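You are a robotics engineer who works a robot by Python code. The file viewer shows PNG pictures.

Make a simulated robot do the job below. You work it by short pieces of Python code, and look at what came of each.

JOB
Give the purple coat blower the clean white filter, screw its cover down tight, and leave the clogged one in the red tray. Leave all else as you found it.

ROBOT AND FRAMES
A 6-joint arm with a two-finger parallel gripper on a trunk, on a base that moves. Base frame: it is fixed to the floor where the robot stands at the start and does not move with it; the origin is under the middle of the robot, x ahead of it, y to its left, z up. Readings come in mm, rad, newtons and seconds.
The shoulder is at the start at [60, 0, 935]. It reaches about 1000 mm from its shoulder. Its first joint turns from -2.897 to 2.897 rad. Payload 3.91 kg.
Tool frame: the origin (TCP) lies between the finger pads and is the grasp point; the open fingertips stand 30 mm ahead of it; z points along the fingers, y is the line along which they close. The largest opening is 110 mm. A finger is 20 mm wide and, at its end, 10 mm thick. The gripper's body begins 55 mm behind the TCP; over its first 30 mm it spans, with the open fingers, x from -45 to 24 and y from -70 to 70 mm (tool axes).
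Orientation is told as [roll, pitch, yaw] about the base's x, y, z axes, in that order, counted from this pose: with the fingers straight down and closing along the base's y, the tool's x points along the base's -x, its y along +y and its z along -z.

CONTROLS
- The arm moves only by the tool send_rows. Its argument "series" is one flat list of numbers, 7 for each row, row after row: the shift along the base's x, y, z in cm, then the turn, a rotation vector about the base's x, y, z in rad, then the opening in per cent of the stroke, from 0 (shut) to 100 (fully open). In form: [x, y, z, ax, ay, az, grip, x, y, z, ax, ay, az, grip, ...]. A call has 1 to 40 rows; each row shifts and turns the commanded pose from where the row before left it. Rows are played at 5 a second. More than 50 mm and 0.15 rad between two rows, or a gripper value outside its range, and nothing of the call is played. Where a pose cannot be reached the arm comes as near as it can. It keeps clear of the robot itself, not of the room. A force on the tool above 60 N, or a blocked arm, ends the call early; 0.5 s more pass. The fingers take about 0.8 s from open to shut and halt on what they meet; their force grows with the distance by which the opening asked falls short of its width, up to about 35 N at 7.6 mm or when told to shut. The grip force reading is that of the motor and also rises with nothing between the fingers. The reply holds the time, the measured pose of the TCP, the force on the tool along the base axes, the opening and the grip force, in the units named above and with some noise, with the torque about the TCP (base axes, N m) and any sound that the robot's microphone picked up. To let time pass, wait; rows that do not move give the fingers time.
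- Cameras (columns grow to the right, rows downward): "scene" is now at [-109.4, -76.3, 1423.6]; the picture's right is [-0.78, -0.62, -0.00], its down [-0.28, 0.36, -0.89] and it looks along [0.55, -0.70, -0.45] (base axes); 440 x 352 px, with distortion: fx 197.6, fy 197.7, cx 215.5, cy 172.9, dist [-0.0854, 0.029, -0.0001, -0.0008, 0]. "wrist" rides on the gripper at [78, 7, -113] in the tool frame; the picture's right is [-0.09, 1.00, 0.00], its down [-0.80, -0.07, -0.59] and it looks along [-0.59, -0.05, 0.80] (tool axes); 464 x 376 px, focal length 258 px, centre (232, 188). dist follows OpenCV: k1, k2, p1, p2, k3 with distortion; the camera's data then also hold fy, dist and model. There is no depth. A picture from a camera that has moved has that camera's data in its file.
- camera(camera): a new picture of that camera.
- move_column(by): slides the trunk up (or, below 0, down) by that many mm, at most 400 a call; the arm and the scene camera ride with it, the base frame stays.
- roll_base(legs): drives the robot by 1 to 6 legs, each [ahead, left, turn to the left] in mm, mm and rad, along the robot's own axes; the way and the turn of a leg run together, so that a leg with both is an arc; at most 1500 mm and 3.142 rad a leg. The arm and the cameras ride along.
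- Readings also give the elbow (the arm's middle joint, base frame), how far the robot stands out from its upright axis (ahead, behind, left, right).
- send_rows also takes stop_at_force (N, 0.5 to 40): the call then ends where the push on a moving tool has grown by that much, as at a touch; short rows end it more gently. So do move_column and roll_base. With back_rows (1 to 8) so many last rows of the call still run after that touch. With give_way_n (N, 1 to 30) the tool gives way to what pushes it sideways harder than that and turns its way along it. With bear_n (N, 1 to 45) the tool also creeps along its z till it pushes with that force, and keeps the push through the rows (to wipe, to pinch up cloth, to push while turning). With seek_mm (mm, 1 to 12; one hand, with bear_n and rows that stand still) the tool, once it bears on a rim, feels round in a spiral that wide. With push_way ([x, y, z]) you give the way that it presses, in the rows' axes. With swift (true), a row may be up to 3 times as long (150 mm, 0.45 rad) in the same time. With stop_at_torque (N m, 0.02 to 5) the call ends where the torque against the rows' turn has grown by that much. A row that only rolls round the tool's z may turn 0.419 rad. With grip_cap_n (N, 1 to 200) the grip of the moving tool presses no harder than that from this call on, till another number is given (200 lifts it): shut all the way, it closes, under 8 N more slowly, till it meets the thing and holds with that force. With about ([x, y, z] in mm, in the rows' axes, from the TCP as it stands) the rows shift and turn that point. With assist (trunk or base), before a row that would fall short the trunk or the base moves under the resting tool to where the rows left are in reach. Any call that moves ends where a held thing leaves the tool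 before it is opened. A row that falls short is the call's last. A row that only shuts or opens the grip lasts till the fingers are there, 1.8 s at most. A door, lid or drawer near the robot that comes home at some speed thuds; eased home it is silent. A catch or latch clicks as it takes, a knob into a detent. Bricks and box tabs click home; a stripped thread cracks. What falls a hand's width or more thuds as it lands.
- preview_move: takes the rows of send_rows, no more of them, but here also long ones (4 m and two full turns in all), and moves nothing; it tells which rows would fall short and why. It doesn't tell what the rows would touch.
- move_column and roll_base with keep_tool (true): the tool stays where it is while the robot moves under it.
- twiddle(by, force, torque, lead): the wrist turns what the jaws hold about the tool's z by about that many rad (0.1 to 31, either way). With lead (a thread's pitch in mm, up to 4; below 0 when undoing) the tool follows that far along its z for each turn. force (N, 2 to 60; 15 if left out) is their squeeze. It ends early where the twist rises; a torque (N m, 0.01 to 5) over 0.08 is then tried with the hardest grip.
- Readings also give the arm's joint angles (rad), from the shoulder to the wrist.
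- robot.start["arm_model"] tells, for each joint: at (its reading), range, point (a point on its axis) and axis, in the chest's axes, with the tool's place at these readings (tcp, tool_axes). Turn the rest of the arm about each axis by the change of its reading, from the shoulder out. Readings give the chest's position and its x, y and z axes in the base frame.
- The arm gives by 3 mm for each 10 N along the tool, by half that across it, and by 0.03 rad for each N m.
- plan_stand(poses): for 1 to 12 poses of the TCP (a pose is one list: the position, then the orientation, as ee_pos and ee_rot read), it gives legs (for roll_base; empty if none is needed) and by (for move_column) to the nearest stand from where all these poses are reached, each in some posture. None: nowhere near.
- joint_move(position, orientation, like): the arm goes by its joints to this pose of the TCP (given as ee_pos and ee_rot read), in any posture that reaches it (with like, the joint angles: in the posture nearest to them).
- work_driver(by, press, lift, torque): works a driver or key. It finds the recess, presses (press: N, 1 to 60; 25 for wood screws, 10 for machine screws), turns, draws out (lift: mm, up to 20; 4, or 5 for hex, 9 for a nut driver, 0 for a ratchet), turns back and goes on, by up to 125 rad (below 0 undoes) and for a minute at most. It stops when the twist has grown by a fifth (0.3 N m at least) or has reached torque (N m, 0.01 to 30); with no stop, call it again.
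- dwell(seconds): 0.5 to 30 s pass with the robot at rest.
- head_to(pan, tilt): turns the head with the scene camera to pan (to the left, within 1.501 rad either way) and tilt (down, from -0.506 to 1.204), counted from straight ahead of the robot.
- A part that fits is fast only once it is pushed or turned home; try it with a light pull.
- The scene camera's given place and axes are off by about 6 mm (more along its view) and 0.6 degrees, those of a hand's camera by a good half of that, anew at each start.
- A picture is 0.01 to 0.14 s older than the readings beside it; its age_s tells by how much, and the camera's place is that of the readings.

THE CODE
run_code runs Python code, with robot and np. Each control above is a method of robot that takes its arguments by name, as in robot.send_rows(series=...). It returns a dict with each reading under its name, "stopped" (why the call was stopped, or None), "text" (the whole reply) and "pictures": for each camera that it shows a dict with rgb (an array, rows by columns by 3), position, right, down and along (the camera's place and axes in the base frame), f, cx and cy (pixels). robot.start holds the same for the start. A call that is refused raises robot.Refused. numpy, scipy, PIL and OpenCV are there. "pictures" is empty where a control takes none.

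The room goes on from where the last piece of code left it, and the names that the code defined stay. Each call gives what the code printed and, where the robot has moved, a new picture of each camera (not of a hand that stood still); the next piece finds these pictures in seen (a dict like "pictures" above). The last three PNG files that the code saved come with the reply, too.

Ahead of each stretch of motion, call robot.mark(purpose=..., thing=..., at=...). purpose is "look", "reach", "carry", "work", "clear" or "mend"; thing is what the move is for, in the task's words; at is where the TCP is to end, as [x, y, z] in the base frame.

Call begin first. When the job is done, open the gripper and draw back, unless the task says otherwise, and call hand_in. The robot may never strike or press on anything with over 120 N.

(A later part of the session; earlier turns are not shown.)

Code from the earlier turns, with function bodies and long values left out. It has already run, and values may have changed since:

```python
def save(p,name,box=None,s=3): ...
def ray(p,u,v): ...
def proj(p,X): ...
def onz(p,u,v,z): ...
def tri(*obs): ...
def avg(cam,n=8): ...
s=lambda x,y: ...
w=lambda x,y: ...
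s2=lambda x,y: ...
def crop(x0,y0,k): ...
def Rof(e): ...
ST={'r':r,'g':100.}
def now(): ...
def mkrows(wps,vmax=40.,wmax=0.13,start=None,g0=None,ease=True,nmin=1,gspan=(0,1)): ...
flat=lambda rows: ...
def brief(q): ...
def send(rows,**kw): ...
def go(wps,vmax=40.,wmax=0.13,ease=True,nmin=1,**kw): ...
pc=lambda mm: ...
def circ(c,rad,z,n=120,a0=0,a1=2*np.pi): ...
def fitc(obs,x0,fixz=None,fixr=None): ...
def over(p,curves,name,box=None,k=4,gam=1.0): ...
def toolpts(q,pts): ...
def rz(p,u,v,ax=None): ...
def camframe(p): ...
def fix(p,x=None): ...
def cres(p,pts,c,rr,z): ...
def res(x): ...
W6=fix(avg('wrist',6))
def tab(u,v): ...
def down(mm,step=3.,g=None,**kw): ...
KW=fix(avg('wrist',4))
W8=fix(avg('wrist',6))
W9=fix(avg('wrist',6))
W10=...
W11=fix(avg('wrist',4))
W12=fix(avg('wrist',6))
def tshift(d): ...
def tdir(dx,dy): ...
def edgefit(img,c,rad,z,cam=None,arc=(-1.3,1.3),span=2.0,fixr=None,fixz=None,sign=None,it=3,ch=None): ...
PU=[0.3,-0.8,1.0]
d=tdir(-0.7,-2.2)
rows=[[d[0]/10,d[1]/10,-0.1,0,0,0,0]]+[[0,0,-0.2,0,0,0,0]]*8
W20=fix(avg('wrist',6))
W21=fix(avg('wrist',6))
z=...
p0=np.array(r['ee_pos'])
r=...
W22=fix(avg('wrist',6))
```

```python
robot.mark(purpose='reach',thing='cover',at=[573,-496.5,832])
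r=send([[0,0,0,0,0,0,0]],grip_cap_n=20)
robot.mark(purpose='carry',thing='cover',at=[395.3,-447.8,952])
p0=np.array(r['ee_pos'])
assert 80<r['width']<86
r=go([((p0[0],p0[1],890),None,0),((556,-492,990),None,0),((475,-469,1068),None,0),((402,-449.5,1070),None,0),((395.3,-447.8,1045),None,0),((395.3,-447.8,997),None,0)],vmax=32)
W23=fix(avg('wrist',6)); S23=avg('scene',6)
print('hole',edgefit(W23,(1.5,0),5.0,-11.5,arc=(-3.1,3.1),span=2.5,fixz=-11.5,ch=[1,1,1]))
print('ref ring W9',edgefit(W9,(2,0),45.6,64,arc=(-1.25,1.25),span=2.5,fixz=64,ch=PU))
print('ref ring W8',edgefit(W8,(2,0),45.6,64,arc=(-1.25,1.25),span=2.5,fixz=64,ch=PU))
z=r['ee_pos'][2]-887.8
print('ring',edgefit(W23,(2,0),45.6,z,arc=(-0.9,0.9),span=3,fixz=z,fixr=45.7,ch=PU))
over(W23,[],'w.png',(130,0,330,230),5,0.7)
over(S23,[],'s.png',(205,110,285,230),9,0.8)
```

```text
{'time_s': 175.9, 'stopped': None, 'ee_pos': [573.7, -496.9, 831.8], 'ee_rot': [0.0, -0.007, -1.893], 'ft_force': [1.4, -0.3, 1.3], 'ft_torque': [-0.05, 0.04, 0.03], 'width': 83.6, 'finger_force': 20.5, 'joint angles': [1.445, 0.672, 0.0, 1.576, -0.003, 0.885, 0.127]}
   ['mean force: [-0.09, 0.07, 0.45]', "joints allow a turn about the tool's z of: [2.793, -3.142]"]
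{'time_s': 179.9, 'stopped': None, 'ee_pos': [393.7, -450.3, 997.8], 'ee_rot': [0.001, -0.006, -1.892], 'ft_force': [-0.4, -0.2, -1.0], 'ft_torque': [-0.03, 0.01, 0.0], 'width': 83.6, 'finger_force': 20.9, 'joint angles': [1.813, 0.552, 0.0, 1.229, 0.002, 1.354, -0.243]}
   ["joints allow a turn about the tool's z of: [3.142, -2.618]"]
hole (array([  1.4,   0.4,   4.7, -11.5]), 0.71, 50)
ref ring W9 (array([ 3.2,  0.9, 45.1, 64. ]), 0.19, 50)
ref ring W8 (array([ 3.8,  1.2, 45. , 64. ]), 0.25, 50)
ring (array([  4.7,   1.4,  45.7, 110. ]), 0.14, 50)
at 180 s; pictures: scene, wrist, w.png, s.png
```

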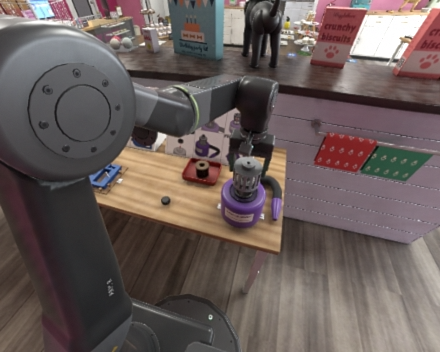

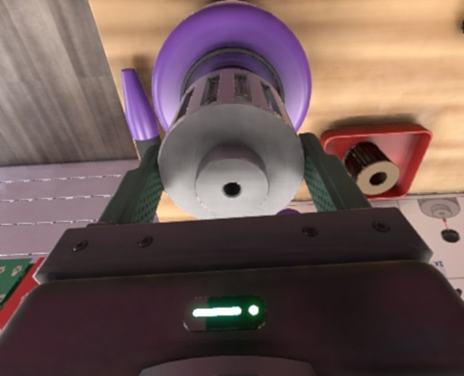

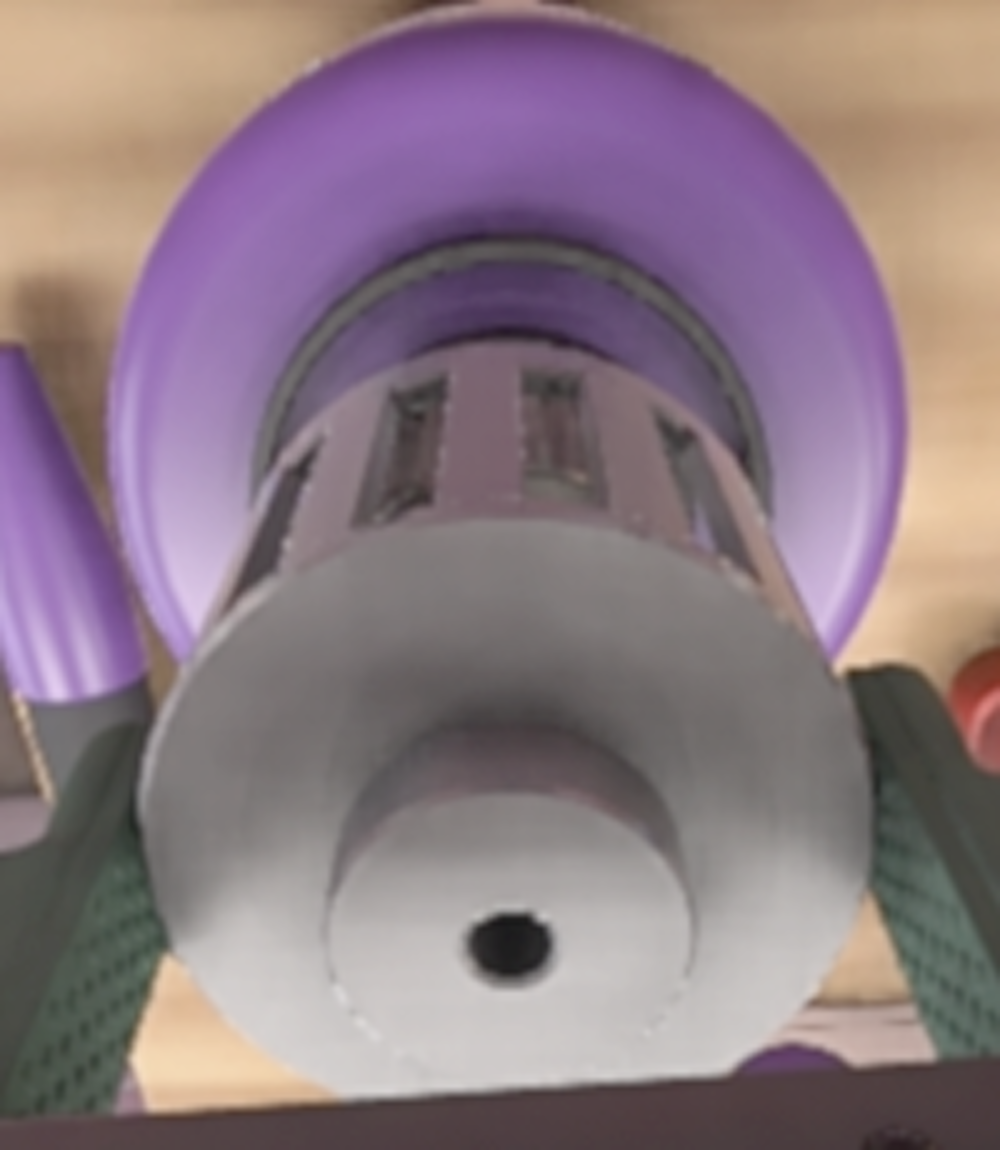

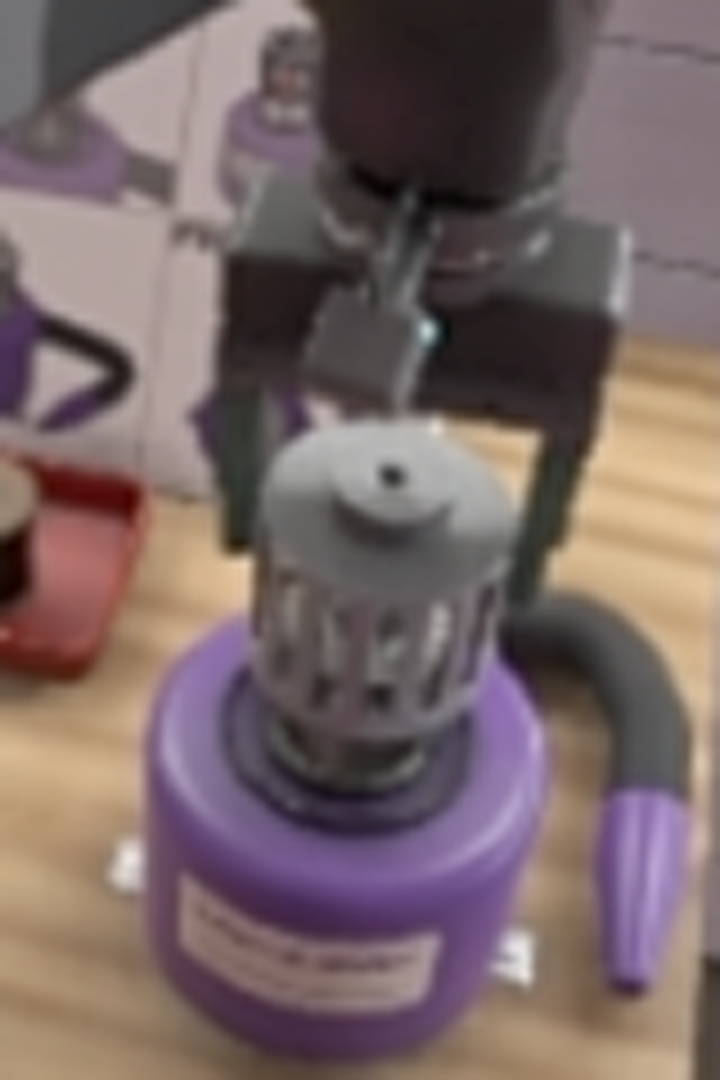

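```python
d=tdir(2.0,0.7)
rows=[[d[0]/10,d[1]/10,-0.3,0,0,0,0]]+[[0,0,-0.35,0,0,0,0]]*10+[[0,0,-0.25,0,0,0,0]]*6
r=send(rows,stop_at_force=4)
W24=fix(avg('wrist',6))
z=r['ee_pos'][2]-887.8
print('ring',edgefit(W24,(3,0.5),45.6,z,arc=(-1.0,1.0),span=3,fixz=z,fixr=45.3,ch=PU))
over(W24,[],'w.png',(130,40,330,230),6,0.7)
```

```text
{'time_s': 183.6, 'stopped': "stopped in row 16: the force on the tool changed by as much as was asked; the commanded pose now lies on the row's line, as far along as the tool got", 'ee_pos': [396.4, -446.5, 953.0], 'ee_rot': [0.001, -0.006, -1.892], 'ft_force': [0.9, -1.7, 0.1], 'ft_torque': [0.0, 0.05, 0.02], 'width': 83.6, 'finger_force': 21.3, 'joint angles': [1.815, 0.586, 0.0, 1.309, 0.002, 1.239, -0.244]}
   ["joints allow a turn about the tool's z of: [3.142, -2.618]", "stopped in row 16: the force on the tool changed by as much as was asked; the commanded pose now lies on the row's line, as far along as the tool got"]
ring (array([ 2.1,  0.8, 45.3, 65.2]), 0.17, 50)
at 184 s; pictures: scene, wrist, w.png
```

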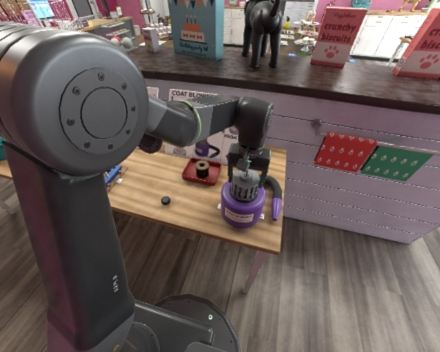

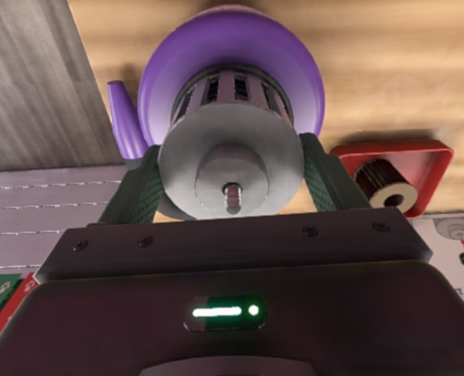

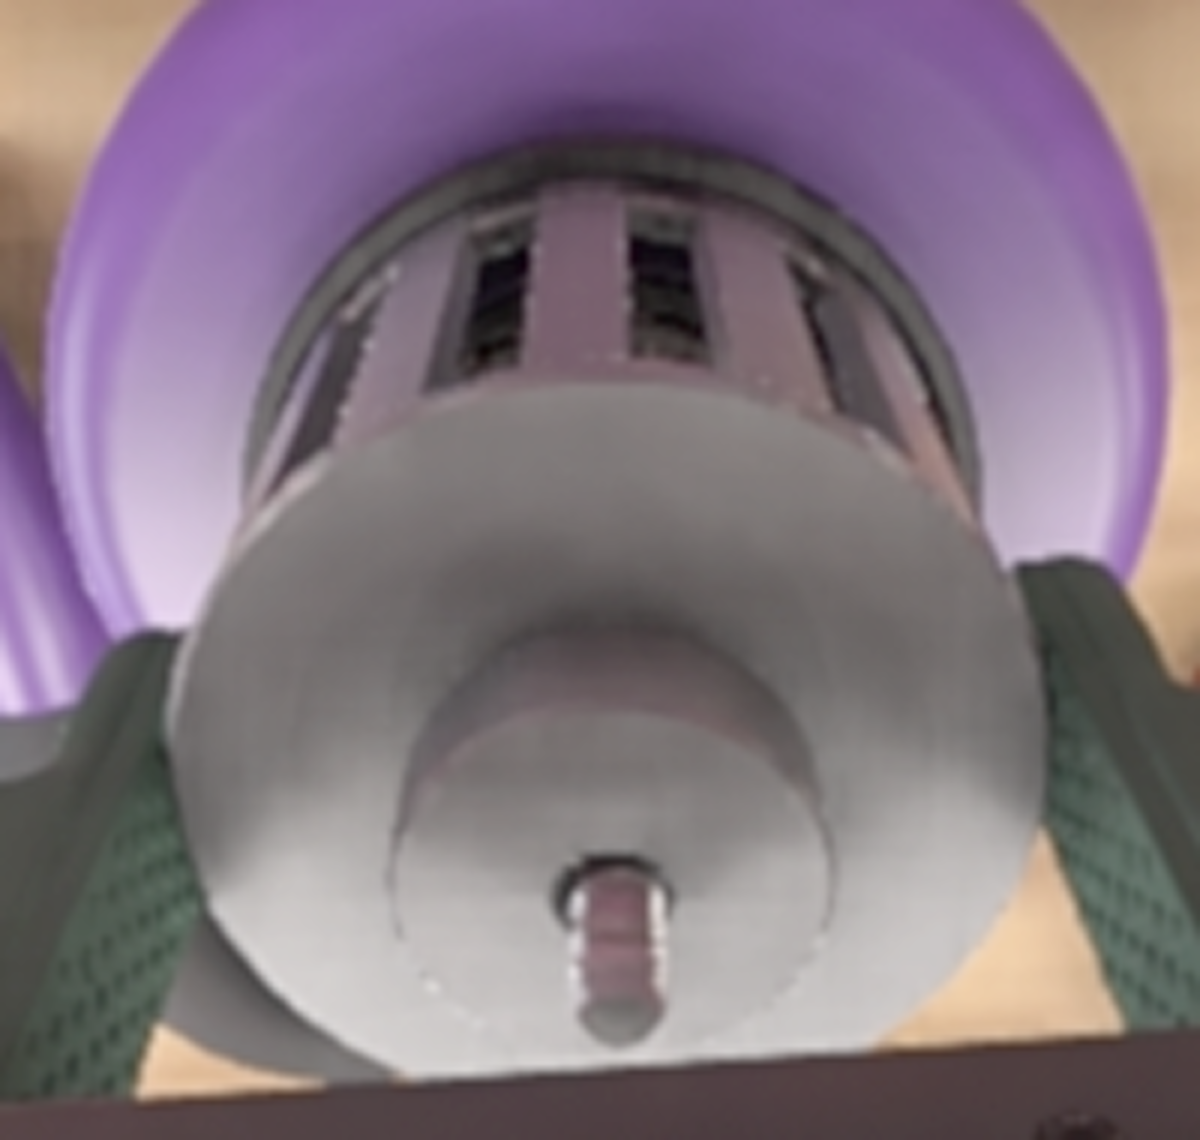

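```python
robot.mark(purpose='clear',thing='cover',at=[396,-447,1020])
r=send([[0,0,0,0,0,0,pc(100)]])
W25=fix(avg('wrist',6))
over(W25,[],'w0.png',(130,40,330,230),6,0.7)
p0=np.array(r['ee_pos'])
robot.mark(purpose='reach',thing='knob of the cover',at=[677.4,-508.4,798])
r=go([((p0[0],p0[1],990),None,pc(100)),((p0[0]+3,p0[1]-0.6,1022),None,pc(98)),((470,-463,1026),-1.85,pc(85)),((620,-495,930),-1.62,pc(62)),((677.4,-508.4,842),-1.498,pc(54)),((677.4,-508.4,798.5),-1.498,pc(54))],vmax=38)
W26=fix(avg('wrist',6))
over(W26,[],'w.png',(160,70,300,210),8,0.6)
over(KW,[],'w2.png',(160,70,300,210),8,0.6)
```

```text
{'time_s': 184.4, 'stopped': None, 'ee_pos': [394.2, -445.6, 952.9], 'ee_rot': [0.003, -0.006, -1.892], 'ft_force': [0.4, -0.8, 0.1], 'ft_torque': [-0.01, 0.0, -0.02], 'width': 99.5, 'finger_force': 0.0, 'joint angles': [1.815, 0.586, 0.0, 1.307, 0.002, 1.241, -0.244]}
   ['mean force: [-0.02, -0.97, -0.17]', "joints allow a turn about the tool's z of: [3.142, -2.618]"]
{'time_s': 188.8, 'stopped': None, 'ee_pos': [679.1, -508.0, 797.3], 'ee_rot': [-0.001, 0.005, -1.501], 'ft_force': [-0.7, 0.4, 1.2], 'ft_torque': [-0.01, 0.0, -0.01], 'width': 54.2, 'finger_force': 0.1, 'joint angles': [1.22, 0.721, 0.0, 1.628, -0.003, 0.796, -0.04]}
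   ["joints allow a turn about the tool's z of: [2.967, -2.967]"]
at 189 s; pictures: scene, wrist, w0.png, w.png, w2.png
```

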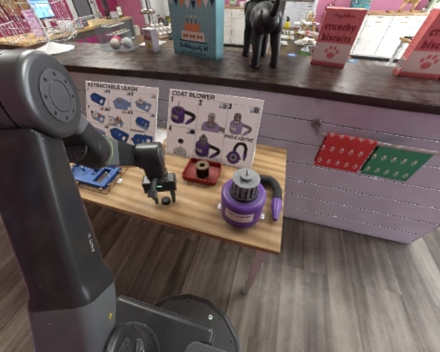

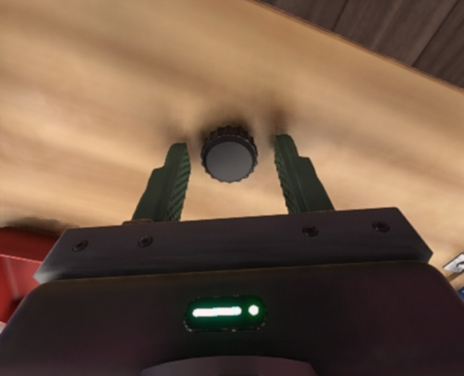

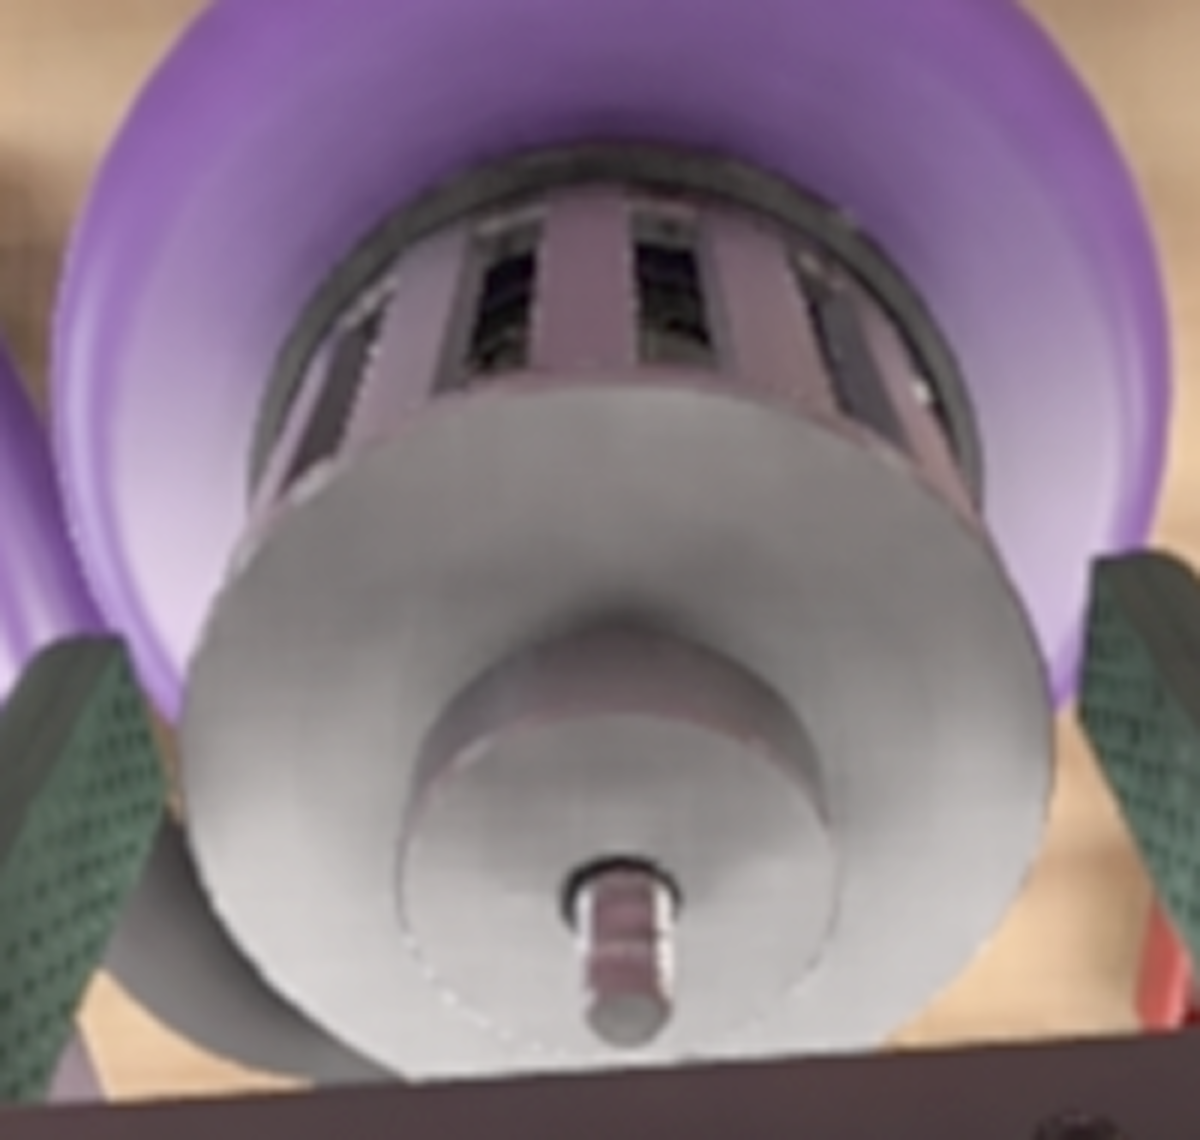

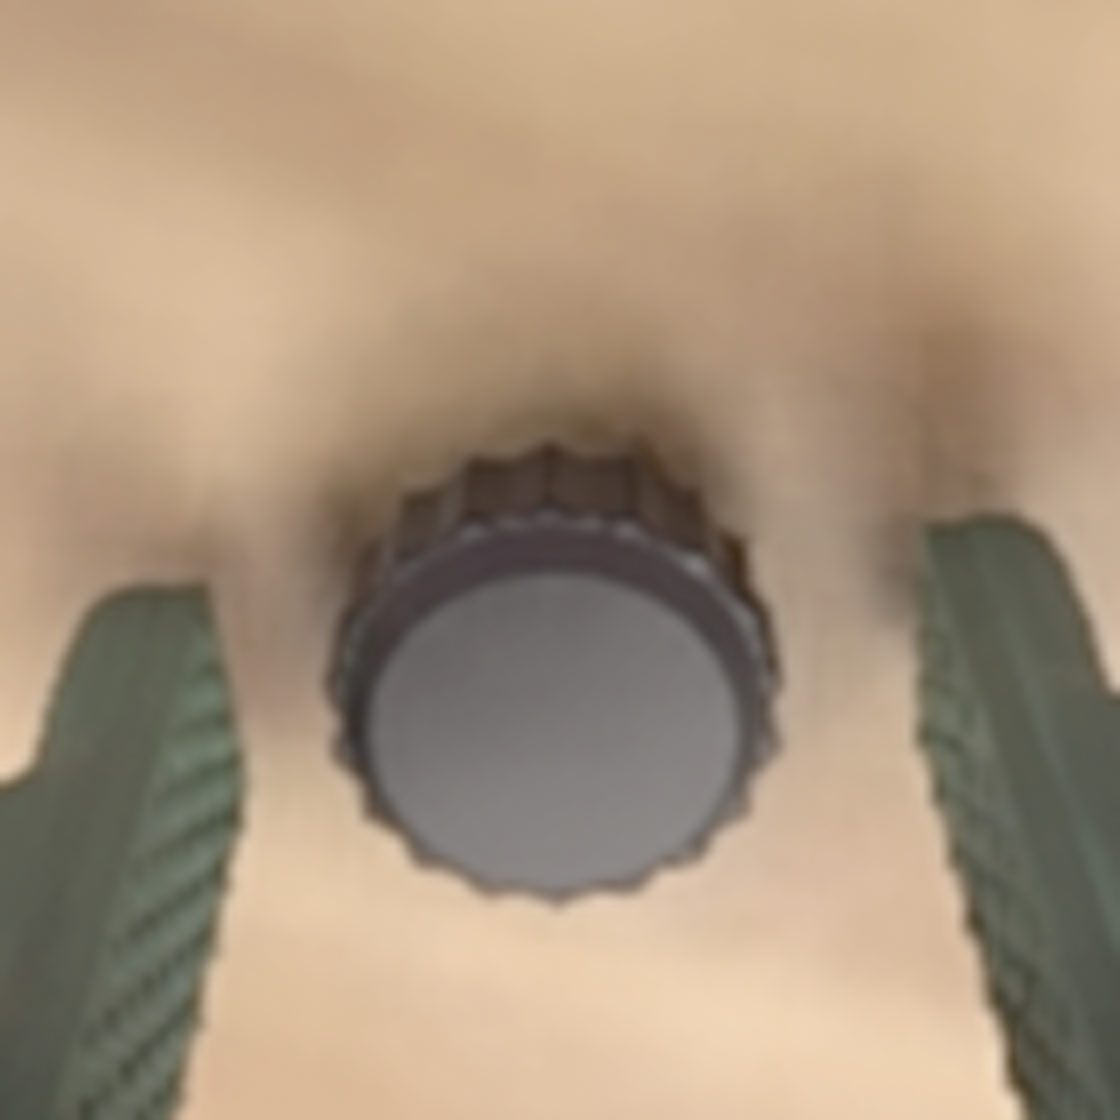

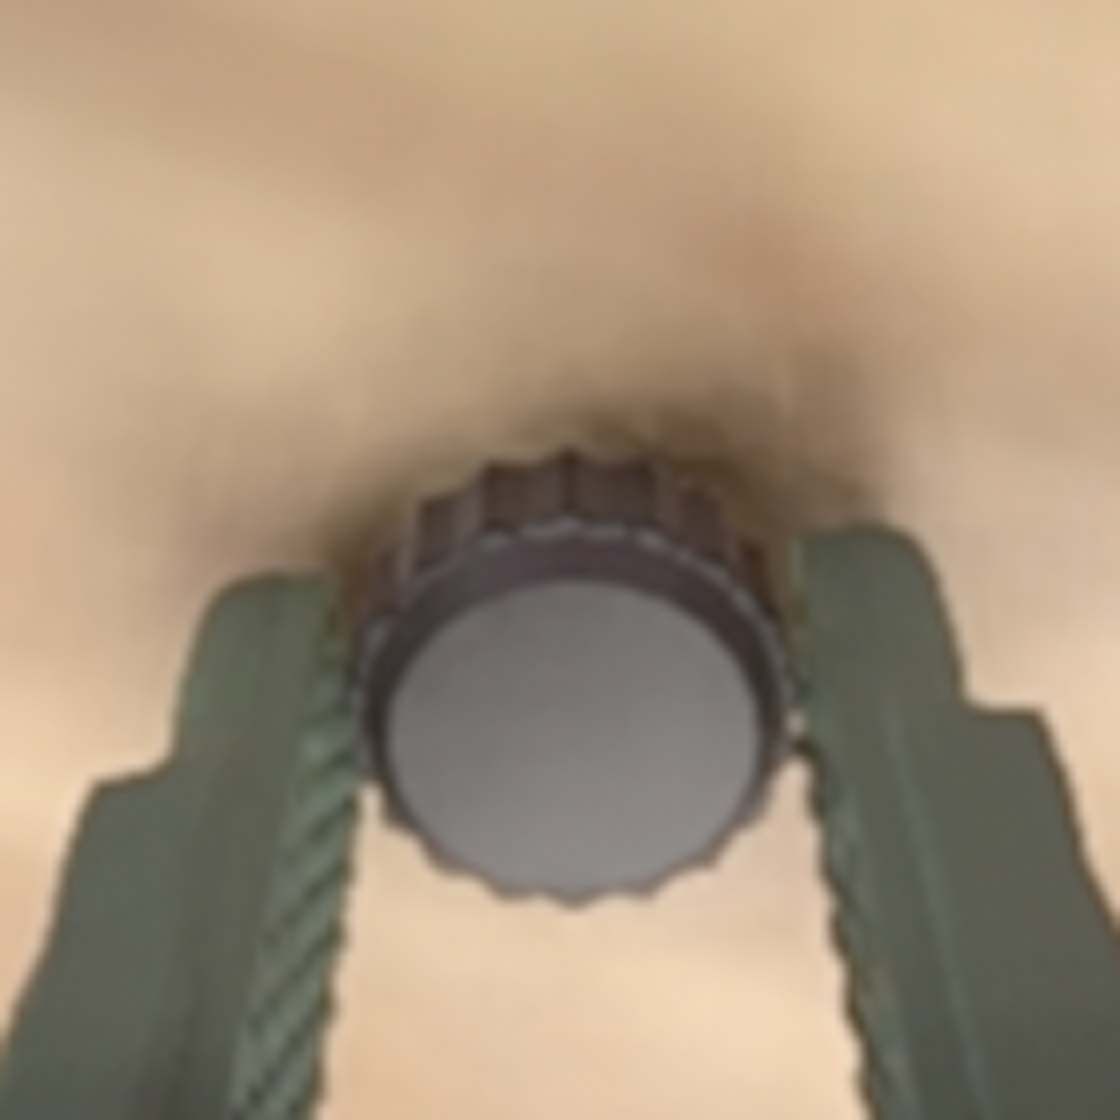

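```python
robot.mark(purpose='reach',thing='knob of the cover',at=[678,-508.4,798])
r=send([[0,0,0,0,0,0,0]],grip_cap_n=25)
assert 32<r['width']<38
p0=np.array(r['ee_pos'])
robot.mark(purpose='carry',thing='knob of the cover',at=[395.4,-447.8,1010])
r=go([((p0[0],p0[1],835),-1.45,0),((625,-497,950),-0.95,0),((490,-468,1040),-0.15,0),((405,-449.8,1040),0.33,0),((395.4,-447.8,1021),0.375,0)],vmax=38,wmax=0.14)
W27=fix(avg('wrist',6)); S27=avg('scene',8)
over(W27,[],'w.png',(160,50,300,210),7,0.6)
over(S27,[],'s.png',(215,130,285,230),10,0.8)
for n,W_,z in [('W6',W6,1008.7),('W27',W27,r['ee_pos'][2])]:
    print(n,'ring',edgefit(W_,(2,0),45.7,z-887.8,arc=(-1.1,1.1),span=3,fixz=z-887.8,fixr=45.7,ch=PU))
    print(n,'cover',edgefit(W_,(1.5,0),41.4,z-948.4,arc=(-1.6,1.6),span=2.5,fixz=z-948.4,ch=[-1,-1,-1]))
    print(n,'knob',edgefit(W_,(1,0),13.8,15.7,arc=(-1.6,1.6),span=1.5,fixz=15.7))
```

```text
{'time_s': 191.5, 'stopped': None, 'ee_pos': [679.2, -508.3, 797.7], 'ee_rot': [0.001, -0.002, -1.5], 'ft_force': [1.1, -0.2, 1.6], 'ft_torque': [-0.01, -0.04, 0.02], 'width': 35.0, 'finger_force': 20.9, 'joint angles': [1.222, 0.717, 0.0, 1.635, -0.002, 0.785, -0.044]}
   ['mean force: [-0.03, 0.07, 0.3]', "joints allow a turn about the tool's z of: [2.967, -2.967]"]
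{'time_s': 196.0, 'stopped': None, 'ee_pos': [395.2, -448.0, 1019.8], 'ee_rot': [-0.002, 0.004, 0.375], 'ft_force': [0.2, 0.5, 0.6], 'ft_torque': [-0.01, -0.01, -0.01], 'width': 35.0, 'finger_force': 21.2, 'joint angles': [1.815, 0.532, 0.0, 1.19, 0.0, 1.412, -2.512]}
   ["joints allow a turn about the tool's z of: [5.411, -0.349]"]
W6 ring (array([  3.7,  -0.5,  45.7, 120.9]), 0.29, 50)
W6 cover (array([ 2.3, -0.4, 41.2, 60.3]), 0.32, 46)
W6 knob (array([ 1. ,  0.2, 13.7, 15.7]), 0.25, 49)
W27 ring (array([  1.4,  -0.1,  45.7, 132. ]), 0.41, 50)
W27 cover (array([ 0.7,  0.6, 41.3, 71.4]), 0.39, 46)
W27 knob (array([ 1.2,  0.2, 13.7, 15.7]), 0.3, 50)
at 196 s; pictures: scene, wrist, w.png, s.png
```

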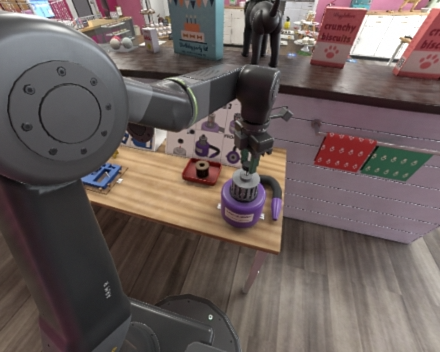

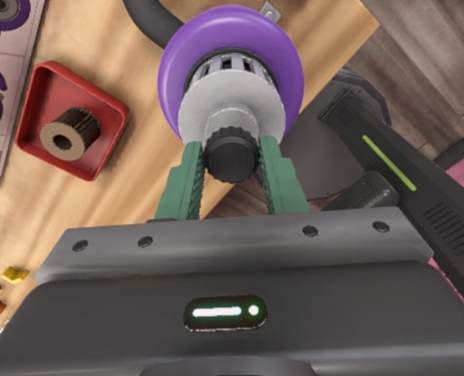

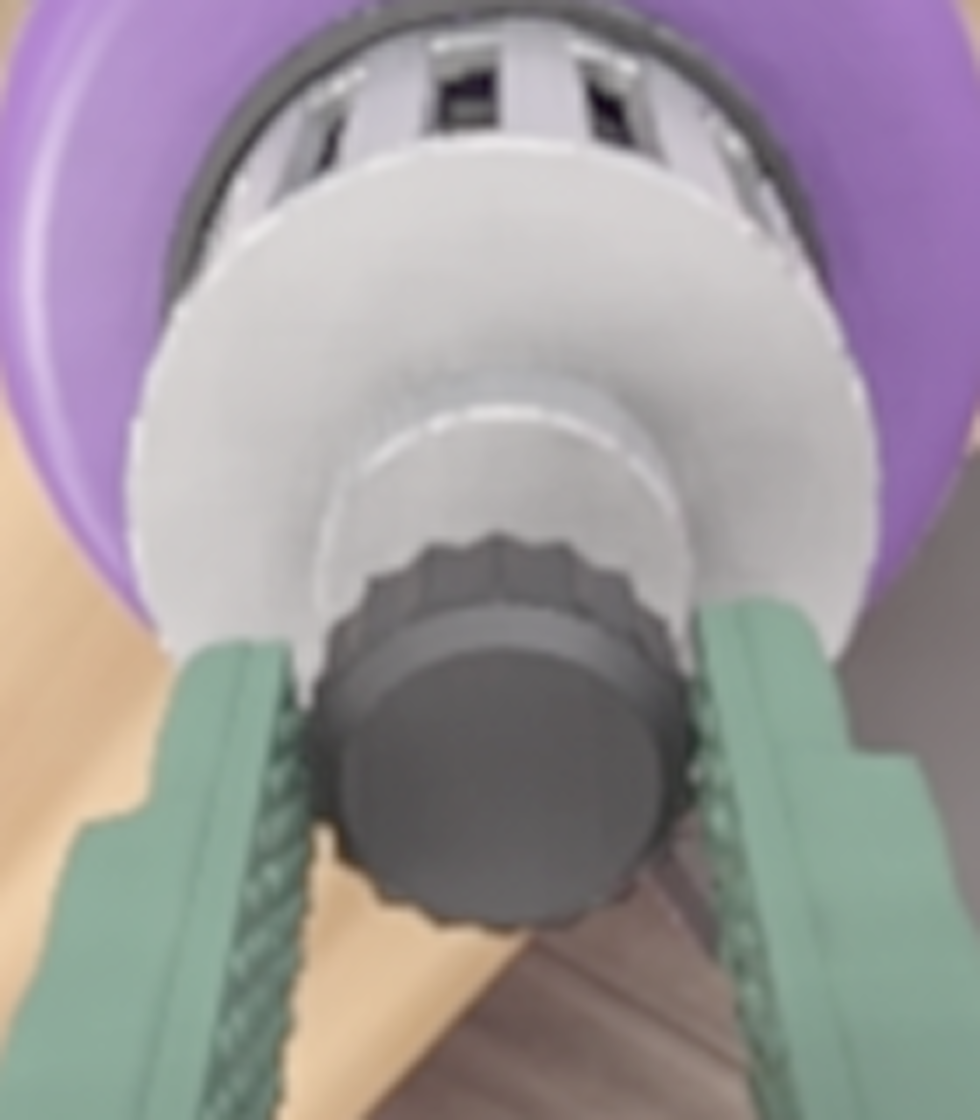

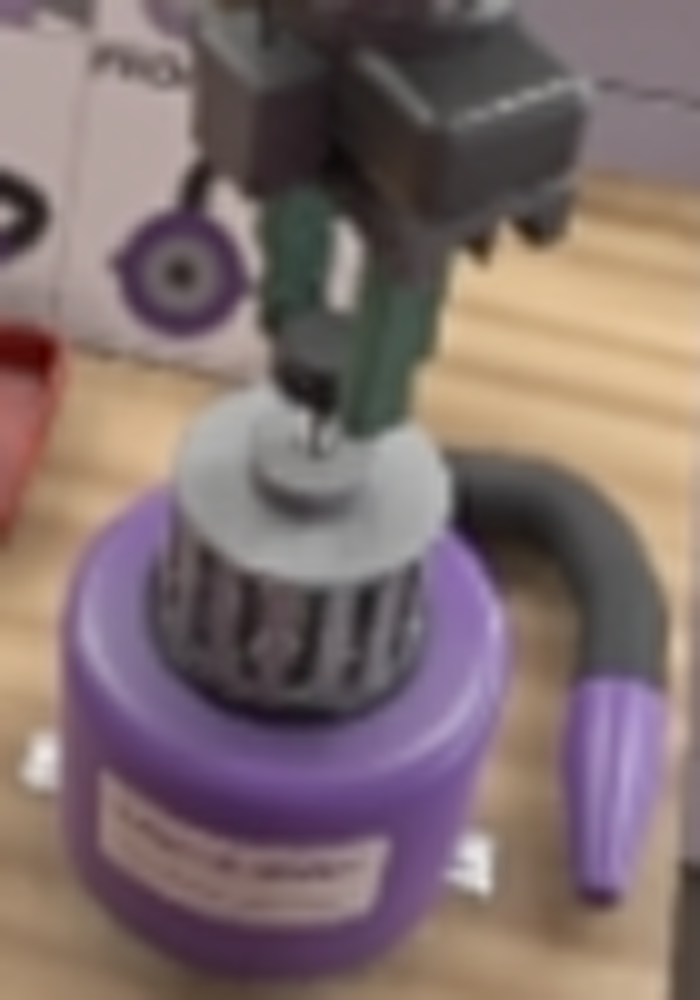

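```python
d=tdir(-1.0,0.4)
rows=[[d[0]/10,d[1]/10,-0.2,0,0,0,0]]+[[0,0,-0.2,0,0,0,0]]*9
r=send(rows,stop_at_force=3)
W28=fix(avg('wrist',6))
z=r['ee_pos'][2]
print('ring',edgefit(W28,(2,0),45.7,z-887.8,arc=(-1.1,1.1),span=3,fixz=z-887.8,fixr=45.7,ch=PU))
print('cover',edgefit(W28,(1.5,0),41.4,z-948.4,arc=(-1.6,1.6),span=2.5,fixz=z-948.4,ch=[-1,-1,-1]))
print('knob',edgefit(W28,(1,0),13.8,15.7,arc=(-1.6,1.6),span=1.5,fixz=15.7))
over(W28,[],'w.png',(160,70,300,210),8,0.7)
```

```text
{'time_s': 197.7, 'stopped': "stopped in row 6: the force on the tool changed by as much as was asked; the commanded pose now lies on the row's line, as far along as the tool got", 'ee_pos': [395.5, -447.5, 1012.5], 'ee_rot': [-0.002, 0.004, 0.375], 'ft_force': [0.1, 0.4, -0.6], 'ft_torque': [0.0, -0.01, -0.01], 'width': 35.0, 'finger_force': 21.4, 'joint angles': [1.812, 0.536, 0.0, 1.21, 0.0, 1.391, -2.51]}
   ["joints allow a turn about the tool's z of: [5.411, -0.349]", "stopped in row 6: the force on the tool changed by as much as was asked; the commanded pose now lies on the row's line, as far along as the tool got"]
ring (array([  3.2,   0.1,  45.7, 124.7]), 0.38, 50)
cover (array([ 2.3,  0.9, 41.3, 64.1]), 0.36, 47)
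knob (array([ 1.2,  0.2, 13.7, 15.7]), 0.25, 50)
at 198 s; pictures: scene, wrist, w.png
```

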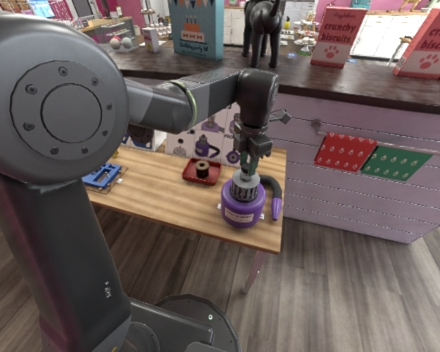

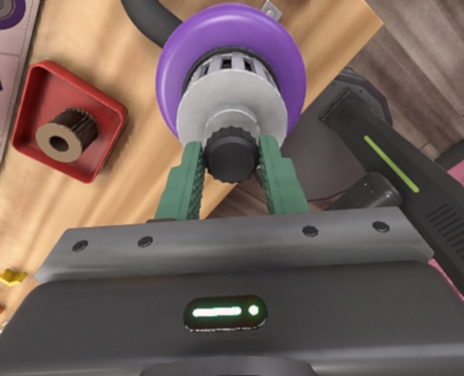

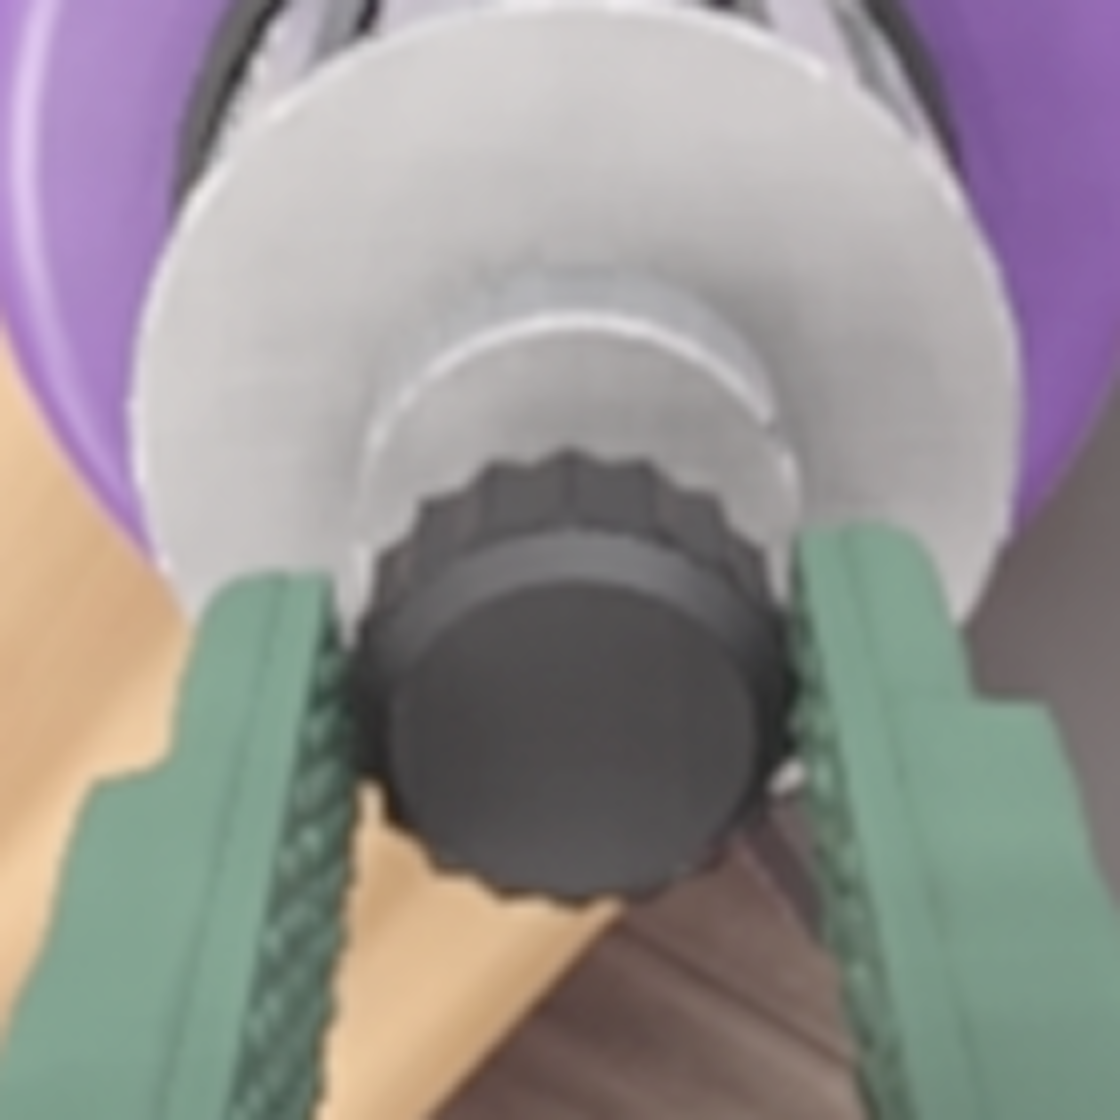

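```python
robot.mark(purpose='work',thing='knob of the cover',at=[395.5,-447.5,1005])
r=send([[0,0,0,0,0,0,0]]*6,bear_n=6,seek_mm=3)
W29=fix(avg('wrist',6))
z=r['ee_pos'][2]
print('ring',edgefit(W29,(2,0),45.7,z-887.8,arc=(-1.1,1.1),span=3,fixz=z-887.8,fixr=45.7,ch=PU))
print('cover',edgefit(W29,(1.5,0),41.4,z-948.4,arc=(-1.6,1.6),span=2.5,fixz=z-948.4,ch=[-1,-1,-1]))
print('knob',edgefit(W29,(1,0),13.8,15.7,arc=(-1.6,1.6),span=1.5,fixz=15.7))
over(W29,[],'w.png',(160,70,300,210),8,0.7)
```

```text
{'time_s': 203.3, 'stopped': 'stopped in row 6: it sank and bears again, or is held from two sides; the commanded pose is now the measured one', 'ee_pos': [394.4, -448.6, 1003.9], 'ee_rot': [-0.005, -0.004, 0.378], 'ft_force': [3.0, -0.4, -0.6], 'ft_torque': [0.04, -0.03, 0.02], 'width': 35.0, 'finger_force': 21.1, 'joint angles': [1.815, 0.546, 0.0, 1.216, 0.005, 1.379, -2.515]}
   ['mean force: [-1.07, 1.24, 4.67]', "joints allow a turn about the tool's z of: [5.411, -0.349]", 'the tool went since the first touch: [-0.3, 0.0, 0.0]', 'stopped in row 6: it sank and bears again, or is held from two sides; the commanded pose is now the measured one']
ring (array([  3.4,   0.3,  45.7, 116.1]), 0.44, 50)
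cover (array([ 2.1,  1.1, 41.3, 55.5]), 0.37, 45)
knob (array([ 1.3,  0.2, 13.6, 15.7]), 0.2, 50)
at 203 s; pictures: scene, wrist, w.png
```

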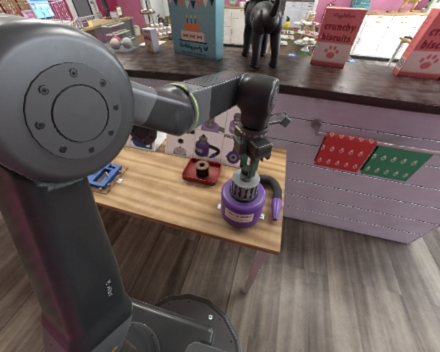

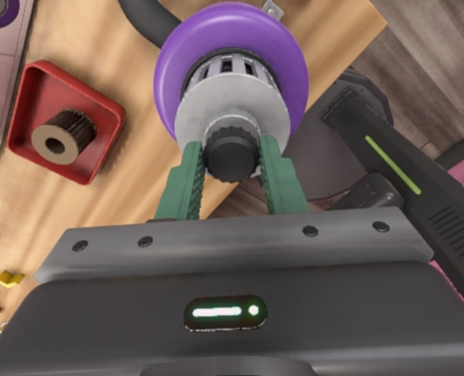

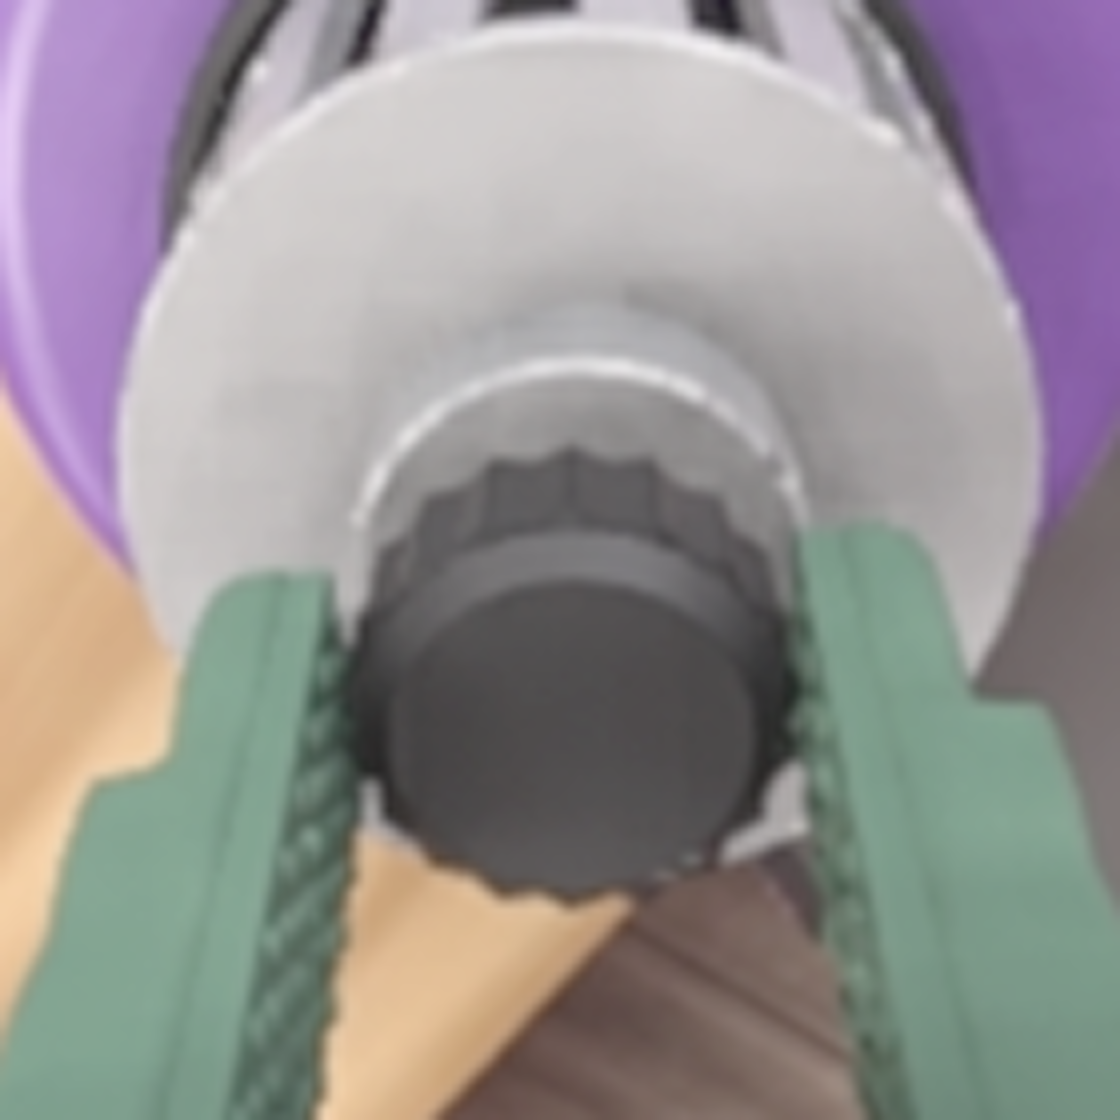

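```python
robot.mark(purpose='work',thing='knob of the cover',at=[395,-448,1002])
rows=[[0,0,0,0,0,-a,0] for a in [0.12,0.22]+[0.3]*14+[0.22,0.12]]
r=send(rows,bear_n=4,stop_at_torque=0.25)
W30=fix(avg('wrist',6))
z=r['ee_pos'][2]
print('ring',edgefit(W30,(2,0),45.7,z-887.8,arc=(-1.1,1.1),span=3,fixz=z-887.8,fixr=45.7,ch=PU))
print('knob',edgefit(W30,(1,0),13.8,15.7,arc=(-1.6,1.6),span=1.5,fixz=15.7))
over(W30,[],'w.png',(160,70,300,210),8,0.7)
```

```text
{'time_s': 207.3, 'stopped': None, 'ee_pos': [395.5, -447.5, 1002.9], 'ee_rot': [-0.003, -0.002, 1.783], 'ft_force': [4.2, -0.1, 4.2], 'ft_torque': [0.0, 0.03, 0.03], 'width': 35.0, 'finger_force': 21.5, 'joint angles': [1.813, 0.55, 0.0, 1.216, 0.002, 1.377, 2.363]}
   ["joints allow a turn about the tool's z of: [0.524, -5.236]"]
ring (array([  3.1,   0.5,  45.7, 115.1]), 0.24, 50)
knob (array([ 1.3,  0.2, 13.6, 15.7]), 0.21, 50)
at 207 s; pictures: scene, wrist, w.png
```

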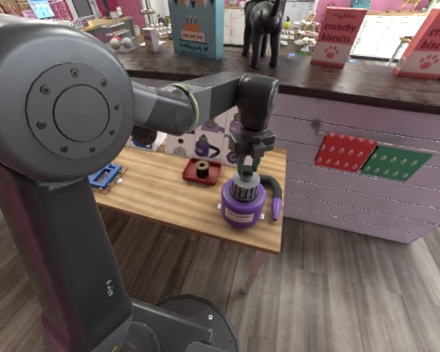

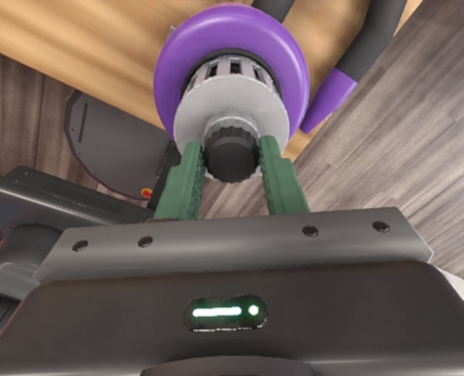

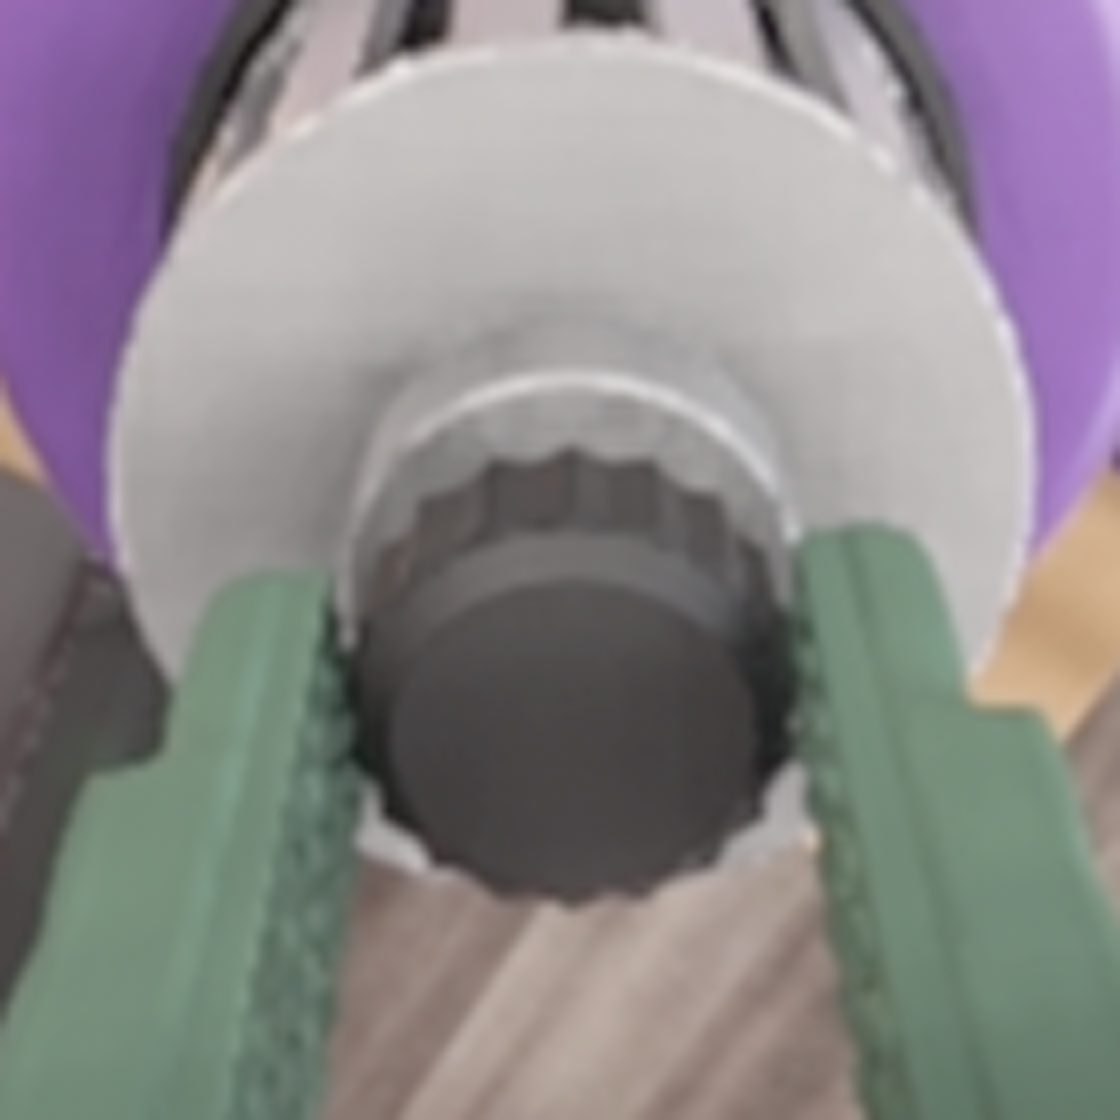

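```python
robot.mark(purpose='work',thing='knob of the cover',at=[395.5,-447.5,997])
r=robot.twiddle(by=28,force=15,torque=0.5,lead=2.0); ST['r']=r; ST['g']=pc(r['width']); brief(r)
W31=fix(avg('wrist',6)); S31=avg('scene',8)
z=r['ee_pos'][2]
print('ring',edgefit(W31,(2,0),45.7,z-887.8,arc=(-1.1,1.1),span=3,fixz=z-887.8,fixr=45.7,ch=PU))
over(W31,[],'w.png',(160,70,300,210),8,0.7)
over(S31,[],'s.png',(215,130,285,230),10,0.8)
```

```text
{'time_s': 266.8, 'stopped': None, 'ee_pos': [396.8, -448.0, 999.6], 'ee_rot': [0.002, 0.019, 1.601], 'ft_force': [0.5, 0.1, -0.3], 'ft_torque': [0.02, 0.01, 0.01], 'width': 54.2, 'finger_force': 0.0, 'joint angles': [1.813, 0.541, 0.0, 1.237, 0.007, 1.346, 2.548]}
   ['mean force: [-0.72, -0.59, -0.04]', 'fingers rolled: 15.882', 'strokes: 6']
ring (array([  1. ,   0.9,  45.7, 111.8]), 0.24, 50)
at 267 s; pictures: scene, wrist, w.png, s.png
```

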